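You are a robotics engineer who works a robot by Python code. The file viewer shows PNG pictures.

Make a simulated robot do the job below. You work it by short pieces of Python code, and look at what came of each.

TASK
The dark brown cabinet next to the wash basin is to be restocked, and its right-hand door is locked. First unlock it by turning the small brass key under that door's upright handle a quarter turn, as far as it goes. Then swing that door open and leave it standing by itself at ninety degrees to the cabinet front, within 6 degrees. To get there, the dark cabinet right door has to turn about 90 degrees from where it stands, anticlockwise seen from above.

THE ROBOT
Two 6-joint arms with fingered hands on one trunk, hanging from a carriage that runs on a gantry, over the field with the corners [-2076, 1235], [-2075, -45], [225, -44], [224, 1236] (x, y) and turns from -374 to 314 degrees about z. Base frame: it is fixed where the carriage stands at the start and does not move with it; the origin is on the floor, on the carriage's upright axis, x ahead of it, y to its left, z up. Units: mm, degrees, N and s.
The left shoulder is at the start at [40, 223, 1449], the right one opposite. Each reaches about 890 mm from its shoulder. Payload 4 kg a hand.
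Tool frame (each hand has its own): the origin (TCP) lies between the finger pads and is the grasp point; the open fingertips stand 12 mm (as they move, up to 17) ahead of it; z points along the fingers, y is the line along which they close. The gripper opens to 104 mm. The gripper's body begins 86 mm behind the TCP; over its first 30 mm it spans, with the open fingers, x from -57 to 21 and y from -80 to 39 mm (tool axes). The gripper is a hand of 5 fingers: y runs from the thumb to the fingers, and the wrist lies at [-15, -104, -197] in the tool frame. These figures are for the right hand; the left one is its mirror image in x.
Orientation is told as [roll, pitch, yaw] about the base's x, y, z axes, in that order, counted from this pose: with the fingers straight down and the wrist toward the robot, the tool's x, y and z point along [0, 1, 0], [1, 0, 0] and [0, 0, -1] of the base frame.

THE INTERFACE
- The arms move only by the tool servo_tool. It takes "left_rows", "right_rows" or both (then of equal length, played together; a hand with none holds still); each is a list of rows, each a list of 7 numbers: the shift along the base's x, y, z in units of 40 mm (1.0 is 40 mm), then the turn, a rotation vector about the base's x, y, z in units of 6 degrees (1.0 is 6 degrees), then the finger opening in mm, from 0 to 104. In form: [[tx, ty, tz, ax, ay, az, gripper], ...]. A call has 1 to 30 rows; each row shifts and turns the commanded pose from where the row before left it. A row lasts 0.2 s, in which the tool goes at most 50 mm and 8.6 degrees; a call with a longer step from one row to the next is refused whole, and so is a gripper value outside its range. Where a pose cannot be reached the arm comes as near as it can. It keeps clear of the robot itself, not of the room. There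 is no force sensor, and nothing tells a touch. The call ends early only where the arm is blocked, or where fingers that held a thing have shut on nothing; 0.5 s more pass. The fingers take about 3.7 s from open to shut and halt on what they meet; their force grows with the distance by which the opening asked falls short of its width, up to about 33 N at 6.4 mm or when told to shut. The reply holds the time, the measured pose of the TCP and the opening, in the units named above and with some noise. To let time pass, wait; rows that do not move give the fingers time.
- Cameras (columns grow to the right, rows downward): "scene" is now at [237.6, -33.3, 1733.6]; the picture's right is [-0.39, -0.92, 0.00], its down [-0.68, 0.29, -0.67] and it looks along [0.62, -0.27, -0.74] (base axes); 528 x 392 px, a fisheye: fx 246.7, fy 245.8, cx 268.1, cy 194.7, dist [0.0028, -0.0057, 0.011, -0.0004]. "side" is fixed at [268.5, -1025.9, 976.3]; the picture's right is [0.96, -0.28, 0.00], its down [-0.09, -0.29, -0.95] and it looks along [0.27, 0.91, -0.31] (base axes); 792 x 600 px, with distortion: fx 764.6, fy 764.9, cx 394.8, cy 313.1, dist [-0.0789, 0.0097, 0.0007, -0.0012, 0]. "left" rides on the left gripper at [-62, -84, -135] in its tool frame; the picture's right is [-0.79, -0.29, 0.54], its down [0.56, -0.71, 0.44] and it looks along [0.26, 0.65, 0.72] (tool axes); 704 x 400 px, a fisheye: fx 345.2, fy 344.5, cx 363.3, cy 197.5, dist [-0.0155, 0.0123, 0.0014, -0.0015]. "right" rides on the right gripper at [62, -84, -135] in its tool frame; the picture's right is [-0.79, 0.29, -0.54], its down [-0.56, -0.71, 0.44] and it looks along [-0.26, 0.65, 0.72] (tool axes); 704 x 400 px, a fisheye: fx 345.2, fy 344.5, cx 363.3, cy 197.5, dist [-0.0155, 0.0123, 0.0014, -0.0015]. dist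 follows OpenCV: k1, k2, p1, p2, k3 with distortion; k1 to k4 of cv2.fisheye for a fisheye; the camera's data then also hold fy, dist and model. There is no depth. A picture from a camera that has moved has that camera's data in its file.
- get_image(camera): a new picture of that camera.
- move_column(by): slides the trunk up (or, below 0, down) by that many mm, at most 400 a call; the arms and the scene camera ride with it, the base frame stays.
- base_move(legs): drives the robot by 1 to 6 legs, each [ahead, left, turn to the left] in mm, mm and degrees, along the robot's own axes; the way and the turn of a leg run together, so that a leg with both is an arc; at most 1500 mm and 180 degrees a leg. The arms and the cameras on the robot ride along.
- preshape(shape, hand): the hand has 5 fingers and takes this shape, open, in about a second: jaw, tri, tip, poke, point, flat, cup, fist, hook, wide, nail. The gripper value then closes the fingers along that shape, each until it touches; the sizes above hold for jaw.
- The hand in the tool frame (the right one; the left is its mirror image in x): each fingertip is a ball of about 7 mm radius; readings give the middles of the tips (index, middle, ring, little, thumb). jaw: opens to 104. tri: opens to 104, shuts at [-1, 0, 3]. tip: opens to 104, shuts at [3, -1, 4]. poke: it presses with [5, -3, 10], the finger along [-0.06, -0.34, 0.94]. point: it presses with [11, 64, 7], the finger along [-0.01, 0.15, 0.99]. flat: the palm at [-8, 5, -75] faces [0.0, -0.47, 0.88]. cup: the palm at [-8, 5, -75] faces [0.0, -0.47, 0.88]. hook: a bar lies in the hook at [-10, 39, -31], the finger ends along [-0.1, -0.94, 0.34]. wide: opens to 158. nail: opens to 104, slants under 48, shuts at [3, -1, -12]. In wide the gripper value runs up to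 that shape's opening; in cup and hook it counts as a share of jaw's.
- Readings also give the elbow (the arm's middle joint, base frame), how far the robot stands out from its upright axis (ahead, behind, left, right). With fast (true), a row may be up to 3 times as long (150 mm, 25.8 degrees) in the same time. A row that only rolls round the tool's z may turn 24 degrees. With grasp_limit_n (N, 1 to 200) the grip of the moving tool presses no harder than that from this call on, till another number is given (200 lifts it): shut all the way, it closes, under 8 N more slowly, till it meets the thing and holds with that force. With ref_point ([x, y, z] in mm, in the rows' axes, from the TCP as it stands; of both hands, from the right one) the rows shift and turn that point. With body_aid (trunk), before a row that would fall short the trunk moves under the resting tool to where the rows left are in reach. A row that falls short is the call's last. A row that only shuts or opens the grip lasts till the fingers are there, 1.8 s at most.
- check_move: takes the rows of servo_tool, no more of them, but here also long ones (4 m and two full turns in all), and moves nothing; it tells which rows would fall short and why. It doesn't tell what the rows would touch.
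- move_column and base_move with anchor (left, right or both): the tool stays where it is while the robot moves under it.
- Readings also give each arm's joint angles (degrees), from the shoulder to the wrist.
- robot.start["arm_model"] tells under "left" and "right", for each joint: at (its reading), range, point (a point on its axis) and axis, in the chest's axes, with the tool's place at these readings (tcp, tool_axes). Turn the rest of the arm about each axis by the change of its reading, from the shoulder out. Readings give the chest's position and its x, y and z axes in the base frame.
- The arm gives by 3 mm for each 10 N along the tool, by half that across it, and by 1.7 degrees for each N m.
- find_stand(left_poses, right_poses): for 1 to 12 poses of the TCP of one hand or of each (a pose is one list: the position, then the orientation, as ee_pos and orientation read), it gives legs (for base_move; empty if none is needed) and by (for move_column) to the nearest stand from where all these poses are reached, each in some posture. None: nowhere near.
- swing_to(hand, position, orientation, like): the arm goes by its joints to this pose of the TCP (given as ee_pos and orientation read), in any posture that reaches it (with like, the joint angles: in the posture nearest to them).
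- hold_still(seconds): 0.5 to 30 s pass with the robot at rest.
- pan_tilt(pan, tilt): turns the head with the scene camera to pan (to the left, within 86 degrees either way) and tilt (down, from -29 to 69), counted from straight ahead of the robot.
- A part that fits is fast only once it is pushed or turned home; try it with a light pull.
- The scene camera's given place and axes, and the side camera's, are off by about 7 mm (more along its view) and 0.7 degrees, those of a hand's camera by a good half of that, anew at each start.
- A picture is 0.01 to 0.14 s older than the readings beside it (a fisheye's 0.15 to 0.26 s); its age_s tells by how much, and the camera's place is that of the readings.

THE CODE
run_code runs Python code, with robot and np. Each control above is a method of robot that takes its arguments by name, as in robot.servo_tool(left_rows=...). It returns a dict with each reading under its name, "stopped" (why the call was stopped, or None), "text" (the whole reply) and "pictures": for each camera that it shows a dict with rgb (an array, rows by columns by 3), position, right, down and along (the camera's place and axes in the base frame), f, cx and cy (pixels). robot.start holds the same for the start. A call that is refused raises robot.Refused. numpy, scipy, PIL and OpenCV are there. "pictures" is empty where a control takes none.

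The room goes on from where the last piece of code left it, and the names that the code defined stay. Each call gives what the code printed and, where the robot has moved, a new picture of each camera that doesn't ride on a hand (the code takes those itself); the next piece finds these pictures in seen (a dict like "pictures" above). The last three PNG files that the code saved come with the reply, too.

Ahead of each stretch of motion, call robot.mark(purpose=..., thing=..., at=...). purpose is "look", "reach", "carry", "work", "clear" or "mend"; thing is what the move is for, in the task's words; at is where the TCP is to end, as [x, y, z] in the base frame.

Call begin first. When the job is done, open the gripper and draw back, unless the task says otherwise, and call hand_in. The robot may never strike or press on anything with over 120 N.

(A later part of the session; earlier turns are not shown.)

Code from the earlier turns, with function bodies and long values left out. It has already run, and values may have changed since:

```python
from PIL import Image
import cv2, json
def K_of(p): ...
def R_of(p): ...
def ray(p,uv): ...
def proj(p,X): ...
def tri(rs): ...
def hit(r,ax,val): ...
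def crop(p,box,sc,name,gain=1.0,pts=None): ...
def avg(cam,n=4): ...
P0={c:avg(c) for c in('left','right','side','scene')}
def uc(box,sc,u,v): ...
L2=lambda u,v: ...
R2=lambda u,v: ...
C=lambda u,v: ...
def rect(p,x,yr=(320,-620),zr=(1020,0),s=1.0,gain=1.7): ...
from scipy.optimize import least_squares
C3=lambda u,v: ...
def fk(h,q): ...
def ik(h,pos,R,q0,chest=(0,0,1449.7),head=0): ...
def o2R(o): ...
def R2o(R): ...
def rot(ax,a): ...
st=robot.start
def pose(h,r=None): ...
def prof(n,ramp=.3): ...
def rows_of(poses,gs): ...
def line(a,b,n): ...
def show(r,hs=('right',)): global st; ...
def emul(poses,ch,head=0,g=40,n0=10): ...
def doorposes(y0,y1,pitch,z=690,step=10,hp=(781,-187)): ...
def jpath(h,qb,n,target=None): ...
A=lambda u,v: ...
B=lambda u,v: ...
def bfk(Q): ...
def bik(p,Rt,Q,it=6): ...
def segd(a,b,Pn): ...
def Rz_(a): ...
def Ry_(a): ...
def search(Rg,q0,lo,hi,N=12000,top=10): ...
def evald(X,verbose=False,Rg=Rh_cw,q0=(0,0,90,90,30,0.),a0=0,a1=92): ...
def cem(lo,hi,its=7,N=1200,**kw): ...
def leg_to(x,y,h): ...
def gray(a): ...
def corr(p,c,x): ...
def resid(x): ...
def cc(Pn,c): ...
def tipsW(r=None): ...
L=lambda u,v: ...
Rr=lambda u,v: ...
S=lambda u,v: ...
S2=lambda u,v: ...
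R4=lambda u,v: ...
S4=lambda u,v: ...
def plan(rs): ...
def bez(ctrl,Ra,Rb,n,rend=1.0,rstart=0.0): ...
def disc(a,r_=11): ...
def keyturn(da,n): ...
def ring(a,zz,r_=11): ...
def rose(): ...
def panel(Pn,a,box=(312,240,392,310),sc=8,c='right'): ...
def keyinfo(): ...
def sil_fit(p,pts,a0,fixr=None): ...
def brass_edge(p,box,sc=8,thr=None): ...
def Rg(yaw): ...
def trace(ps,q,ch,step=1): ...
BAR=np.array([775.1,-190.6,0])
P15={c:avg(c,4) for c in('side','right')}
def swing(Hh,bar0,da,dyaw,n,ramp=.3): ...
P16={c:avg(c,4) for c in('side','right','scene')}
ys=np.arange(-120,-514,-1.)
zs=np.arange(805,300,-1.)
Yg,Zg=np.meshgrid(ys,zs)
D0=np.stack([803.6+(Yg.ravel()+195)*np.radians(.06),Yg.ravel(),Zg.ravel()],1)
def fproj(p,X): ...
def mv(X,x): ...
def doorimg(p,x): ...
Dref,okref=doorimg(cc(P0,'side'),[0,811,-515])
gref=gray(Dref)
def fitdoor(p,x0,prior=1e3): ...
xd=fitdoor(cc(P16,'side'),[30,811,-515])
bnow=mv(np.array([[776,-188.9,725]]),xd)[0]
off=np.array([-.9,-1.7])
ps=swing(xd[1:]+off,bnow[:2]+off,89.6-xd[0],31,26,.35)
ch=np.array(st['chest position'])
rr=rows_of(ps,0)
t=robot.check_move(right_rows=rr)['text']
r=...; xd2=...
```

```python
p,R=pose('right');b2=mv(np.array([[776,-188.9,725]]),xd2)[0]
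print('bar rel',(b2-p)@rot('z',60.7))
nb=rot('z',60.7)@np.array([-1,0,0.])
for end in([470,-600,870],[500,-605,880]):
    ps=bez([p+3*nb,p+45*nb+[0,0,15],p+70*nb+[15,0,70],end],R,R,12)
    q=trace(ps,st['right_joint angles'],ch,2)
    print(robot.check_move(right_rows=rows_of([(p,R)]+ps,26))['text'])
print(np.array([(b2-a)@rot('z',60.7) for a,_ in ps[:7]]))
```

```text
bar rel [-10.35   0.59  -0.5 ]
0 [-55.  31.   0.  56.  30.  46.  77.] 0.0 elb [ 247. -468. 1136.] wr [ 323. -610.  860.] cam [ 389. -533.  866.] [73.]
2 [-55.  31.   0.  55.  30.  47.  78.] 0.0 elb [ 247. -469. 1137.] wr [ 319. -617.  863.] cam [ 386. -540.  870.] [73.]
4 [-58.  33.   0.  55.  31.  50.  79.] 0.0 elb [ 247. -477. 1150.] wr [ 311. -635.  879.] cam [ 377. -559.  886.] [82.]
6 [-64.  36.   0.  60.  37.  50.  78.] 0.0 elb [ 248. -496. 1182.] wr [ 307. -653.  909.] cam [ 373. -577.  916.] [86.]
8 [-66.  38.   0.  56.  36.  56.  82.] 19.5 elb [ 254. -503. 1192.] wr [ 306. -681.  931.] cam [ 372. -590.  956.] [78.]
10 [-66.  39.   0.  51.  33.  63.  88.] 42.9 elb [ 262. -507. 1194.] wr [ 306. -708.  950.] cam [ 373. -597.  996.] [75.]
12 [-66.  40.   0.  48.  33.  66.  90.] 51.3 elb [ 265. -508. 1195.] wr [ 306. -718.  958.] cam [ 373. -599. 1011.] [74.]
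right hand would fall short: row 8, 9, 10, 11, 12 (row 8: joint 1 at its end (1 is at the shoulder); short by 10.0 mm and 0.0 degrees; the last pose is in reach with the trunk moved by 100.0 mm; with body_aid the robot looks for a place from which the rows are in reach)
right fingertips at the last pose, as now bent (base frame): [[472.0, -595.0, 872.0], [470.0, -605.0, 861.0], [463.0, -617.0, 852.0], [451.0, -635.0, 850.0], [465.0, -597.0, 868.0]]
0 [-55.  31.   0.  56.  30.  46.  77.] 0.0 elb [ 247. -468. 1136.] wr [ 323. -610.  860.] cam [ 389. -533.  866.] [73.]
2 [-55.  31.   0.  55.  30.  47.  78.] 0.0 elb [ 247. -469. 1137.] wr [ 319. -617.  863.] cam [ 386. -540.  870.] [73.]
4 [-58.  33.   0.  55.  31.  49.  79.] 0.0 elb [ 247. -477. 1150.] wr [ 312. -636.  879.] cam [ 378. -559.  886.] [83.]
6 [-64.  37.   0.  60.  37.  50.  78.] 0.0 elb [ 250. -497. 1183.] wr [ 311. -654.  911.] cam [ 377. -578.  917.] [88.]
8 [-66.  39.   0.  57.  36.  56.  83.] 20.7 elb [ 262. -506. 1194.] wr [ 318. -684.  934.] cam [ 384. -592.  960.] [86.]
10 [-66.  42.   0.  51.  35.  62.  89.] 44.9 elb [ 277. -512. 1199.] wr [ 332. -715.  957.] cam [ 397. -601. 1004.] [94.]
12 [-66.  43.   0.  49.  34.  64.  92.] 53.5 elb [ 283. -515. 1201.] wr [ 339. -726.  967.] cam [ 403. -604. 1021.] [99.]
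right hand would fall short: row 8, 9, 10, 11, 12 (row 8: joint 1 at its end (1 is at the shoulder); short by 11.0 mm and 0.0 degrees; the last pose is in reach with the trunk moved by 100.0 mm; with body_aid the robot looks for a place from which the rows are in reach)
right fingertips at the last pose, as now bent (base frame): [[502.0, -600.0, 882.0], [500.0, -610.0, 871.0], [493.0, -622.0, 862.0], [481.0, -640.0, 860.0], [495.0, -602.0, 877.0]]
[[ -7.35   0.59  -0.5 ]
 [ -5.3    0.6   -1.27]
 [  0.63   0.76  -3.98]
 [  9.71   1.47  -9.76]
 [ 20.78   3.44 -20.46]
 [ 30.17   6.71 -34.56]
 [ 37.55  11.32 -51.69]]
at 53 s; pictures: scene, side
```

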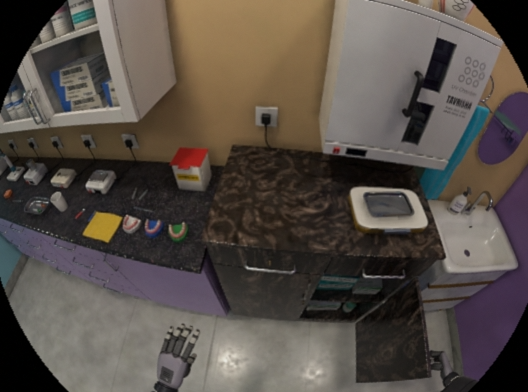

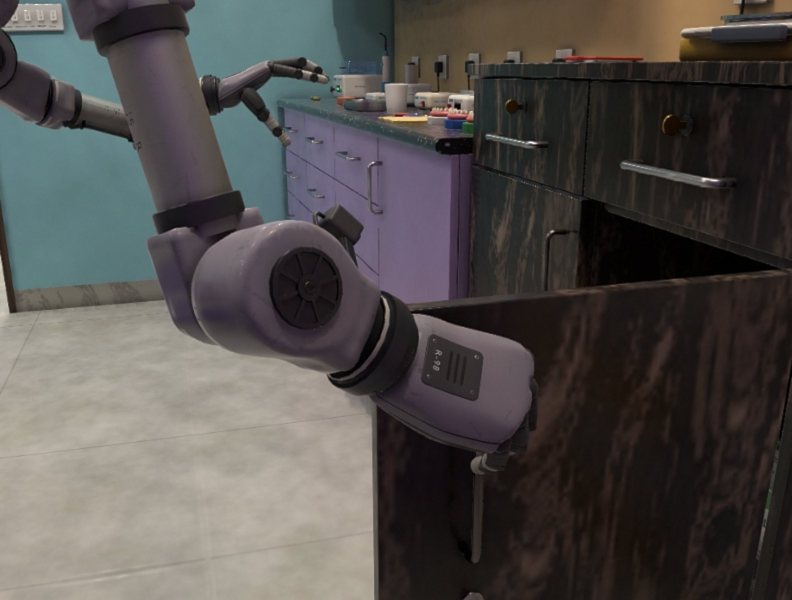

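```python
p1=p+4*nb;end=p+66*nb+[0,0,35]
r1=rows_of([(p,R),(p,R),(p+1.5*nb,R),(p+3*nb,R),(p1,R),(p1,R)],26)
ps=line((p1,R),(end,R),9)
r2=rows_of(ps,[26,26,26,26,32,38,44,50,56,62])
q=trace(ps,st['right_joint angles'],ch,9)
t=robot.check_move(right_rows=r1+r2)['text'];print(t)
if t.startswith('every'):
    robot.mark(purpose='clear',thing='handle of the dark cabinet right door',at=[float(v) for v in end])
    r=robot.servo_tool(right_rows=r1);show(r)
    if r['right_width']>18:
        r=robot.servo_tool(right_rows=r2);show(r)
    print(tipsW())
    P18={c:avg(c,3) for c in('side','right')}
    crop(P18['right'],(0,0,704,400),2,'r.png',1.8)
    xd3=fitdoor(cc(P18,'side'),xd2)
```

```text
0 [-55.  31.   0.  56.  30.  46.  77.] 0.0 elb [ 247. -467. 1135.] wr [ 323. -610.  860.] cam [ 389. -534.  866.] [72.]
9 [-58.  33.   0.  47.  28.  56.  84.] 0.0 elb [ 248. -478. 1150.] wr [ 292. -665.  895.] cam [ 358. -588.  901.] [85.]
every row is in reach
right fingertips at the last pose, as now bent (base frame): [[457.0, -585.0, 763.0], [455.0, -595.0, 751.0], [448.0, -607.0, 742.0], [436.0, -625.0, 740.0], [450.0, -587.0, 758.0]]
stopped None t 55.2 chest [206.3, -29.3, 1329.8] [209.5, -29.3, 30.0]
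right [485.3, -533.4, 725.7] [42.8, 0.0, -29.5] w 28.1 q [-54.9, 30.8, 0.0, 56.0, 29.9, 46.1, 77.1] elb [249.4, -467.4, 1136.2]
stopped None t 57.5 chest [206.4, -29.3, 1329.8] [209.5, -29.3, 30.0]
right [454.9, -589.4, 761.1] [42.8, 0.0, -29.4] w 59.3 q [-57.6, 32.6, 0.0, 47.1, 27.8, 56.0, 84.1] elb [249.3, -479.0, 1149.9]
[[ 492.26 -600.1   763.87]
 [ 486.14 -611.57  751.42]
 [ 477.49 -626.72  741.26]
 [ 466.93 -647.69  734.94]
 [ 421.12 -567.87  758.75]]
door [  89.95  803.29 -510.67] n 160 res 0.05171617627991054
at 57 s; pictures: scene, side, r.png
```

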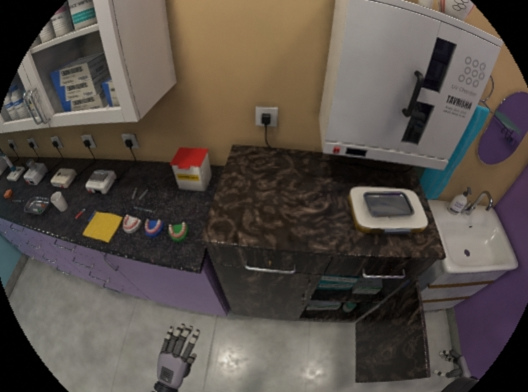

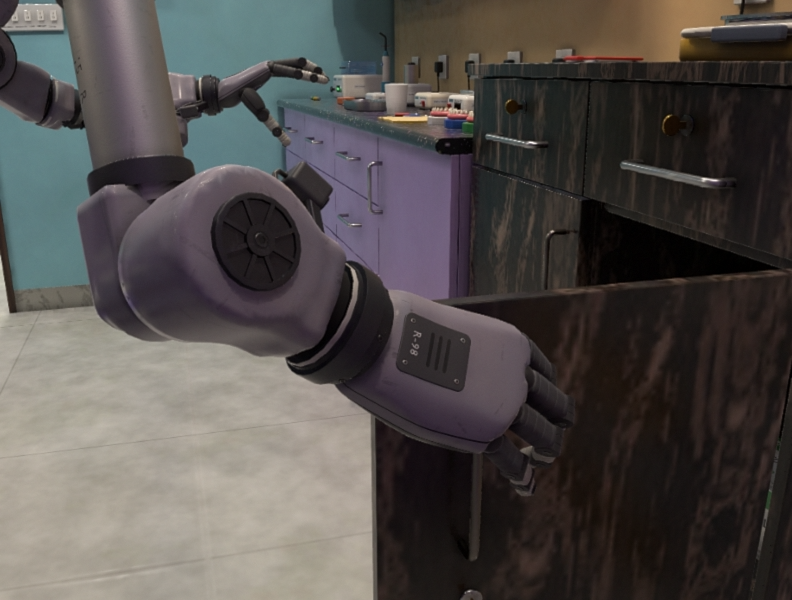

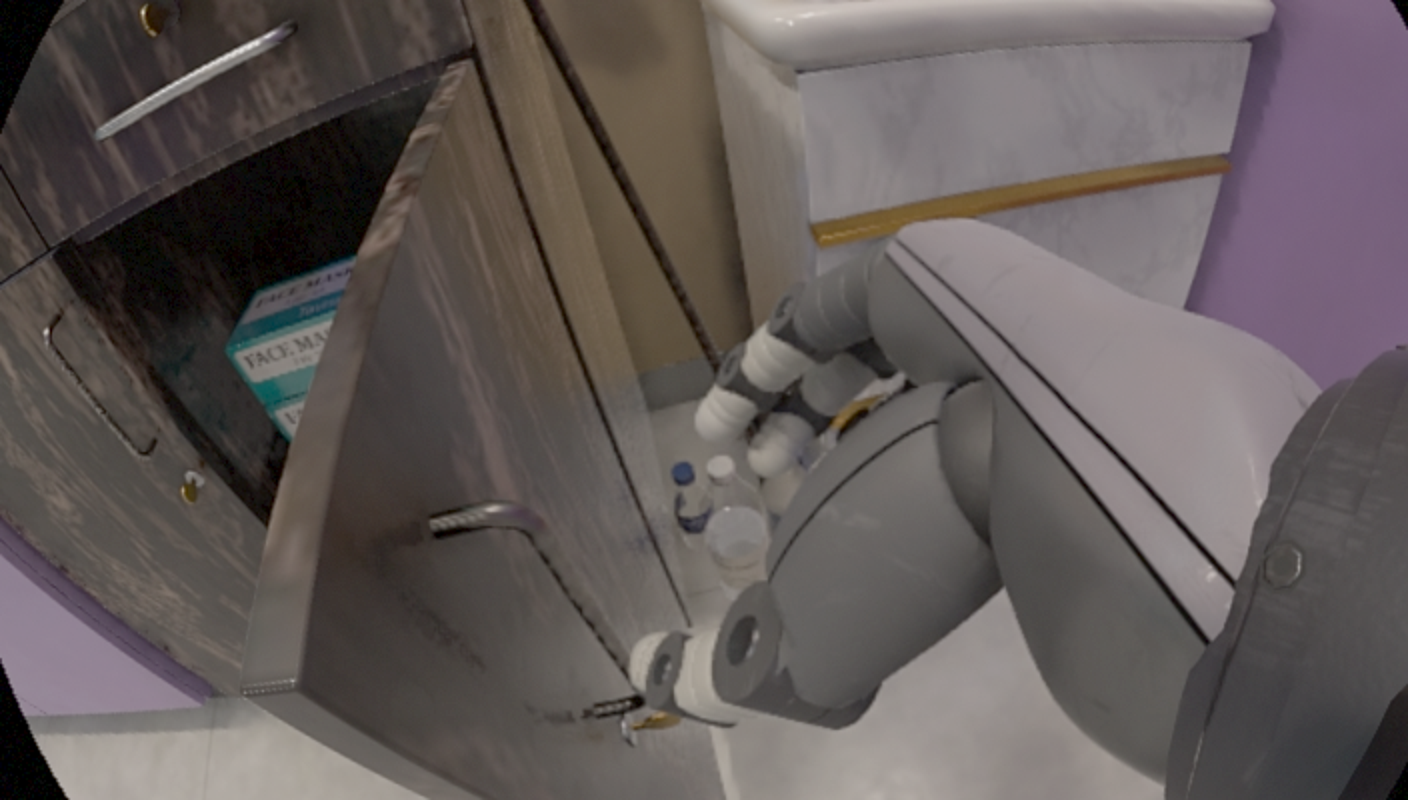

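```python
robot.mark(purpose='clear',thing='dark cabinet right door',at=[455,-589,961])
r=robot.move_column(by=200);show(r,('left','right'))
P19={c:avg(c,3) for c in('side','right','scene')}
xd4=fitdoor(cc(P19,'side'),xd3)
crop(P19['right'],(0,0,704,400),2,'r.png',1.8)
crop(P19['scene'],(0,0,528,392),2.5,'s.png',1.4)
```

```text
stopped None t 60.5 chest [207.5, -31.1, 1531.4] [209.5, -29.3, 30.0]
left [491.6, 256.4, 1115.4] [0.1, -57.2, -9.9] w 103.7 q [-24.2, 1.6, 0.0, 96.5, -63.2, 44.8, 59.7] elb [29.2, 136.0, 1204.6]
right [454.8, -589.3, 960.2] [42.9, -0.1, -29.3] w 59.8 q [-57.7, 32.7, 0.0, 47.3, 27.9, 55.9, 84.0] elb [248.7, -479.3, 1351.7]
door [  89.94  803.3  -510.68] n 179 res 0.046745006094027985
at 60 s; pictures: scene, side, r.png, s.png
```

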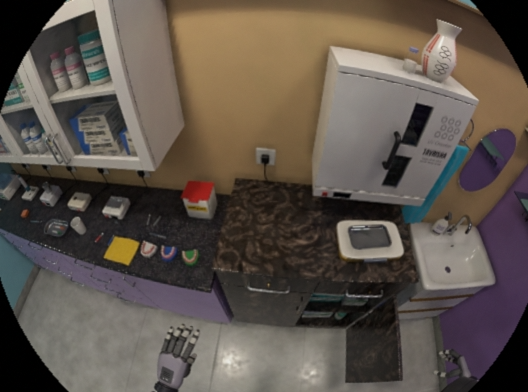

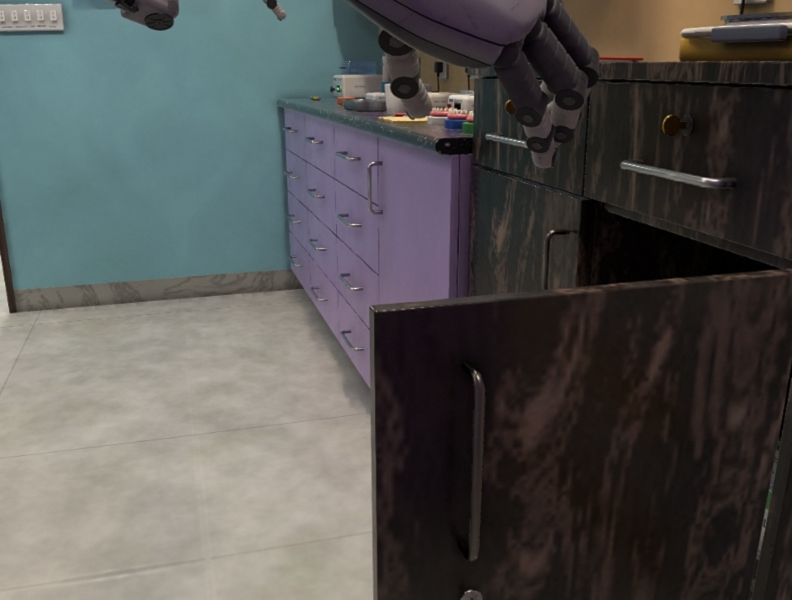

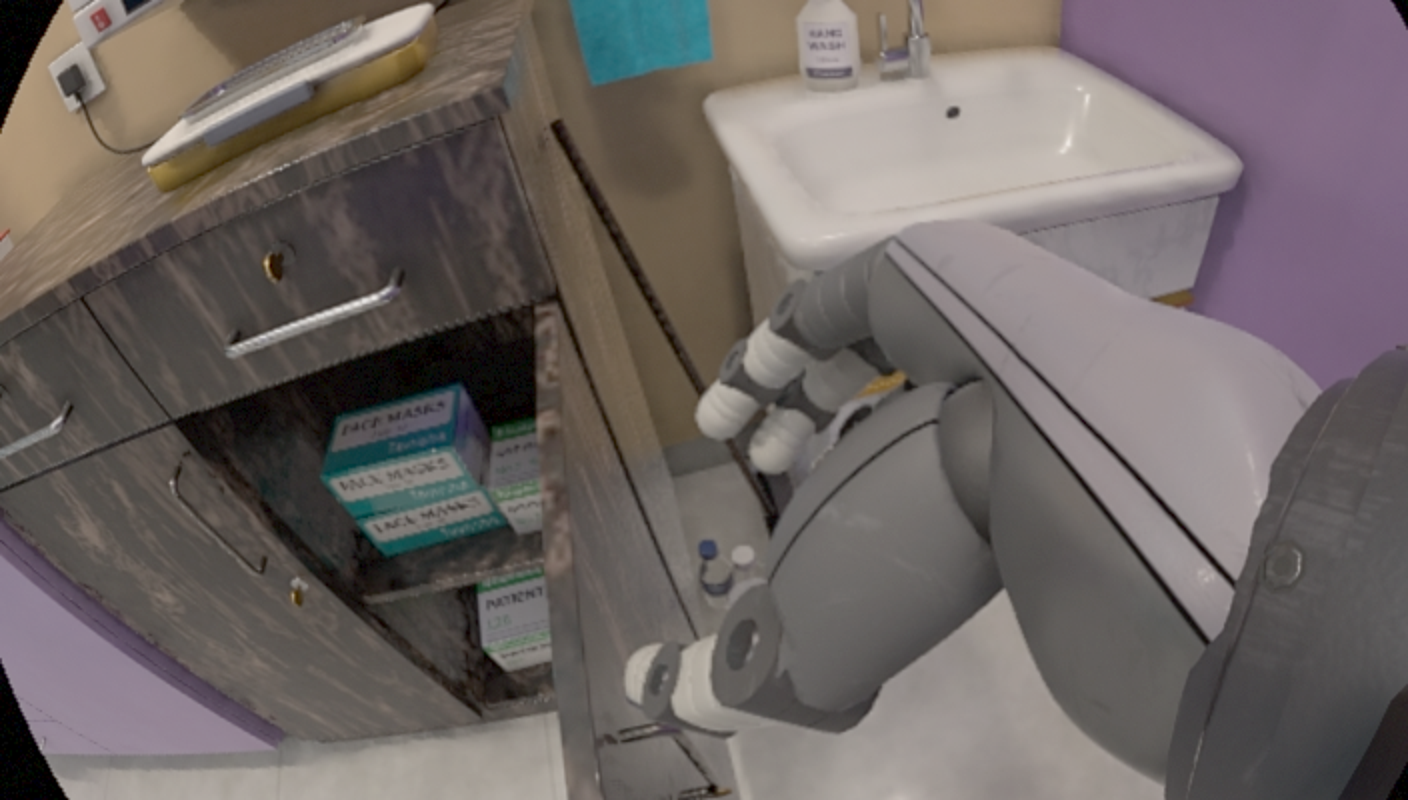

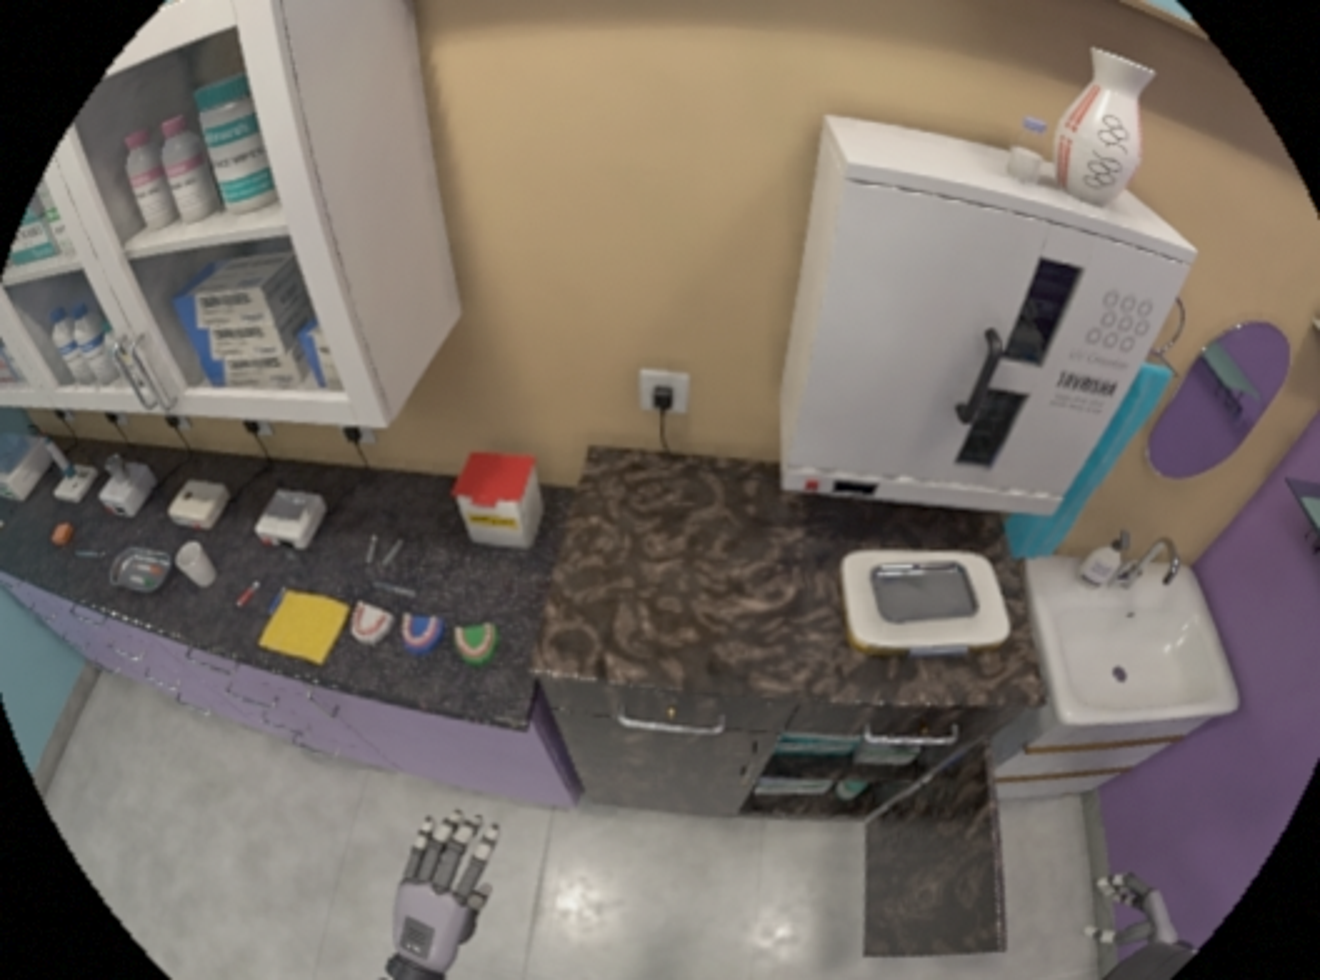

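Request:
hand_in()

```text
Handed in.
```

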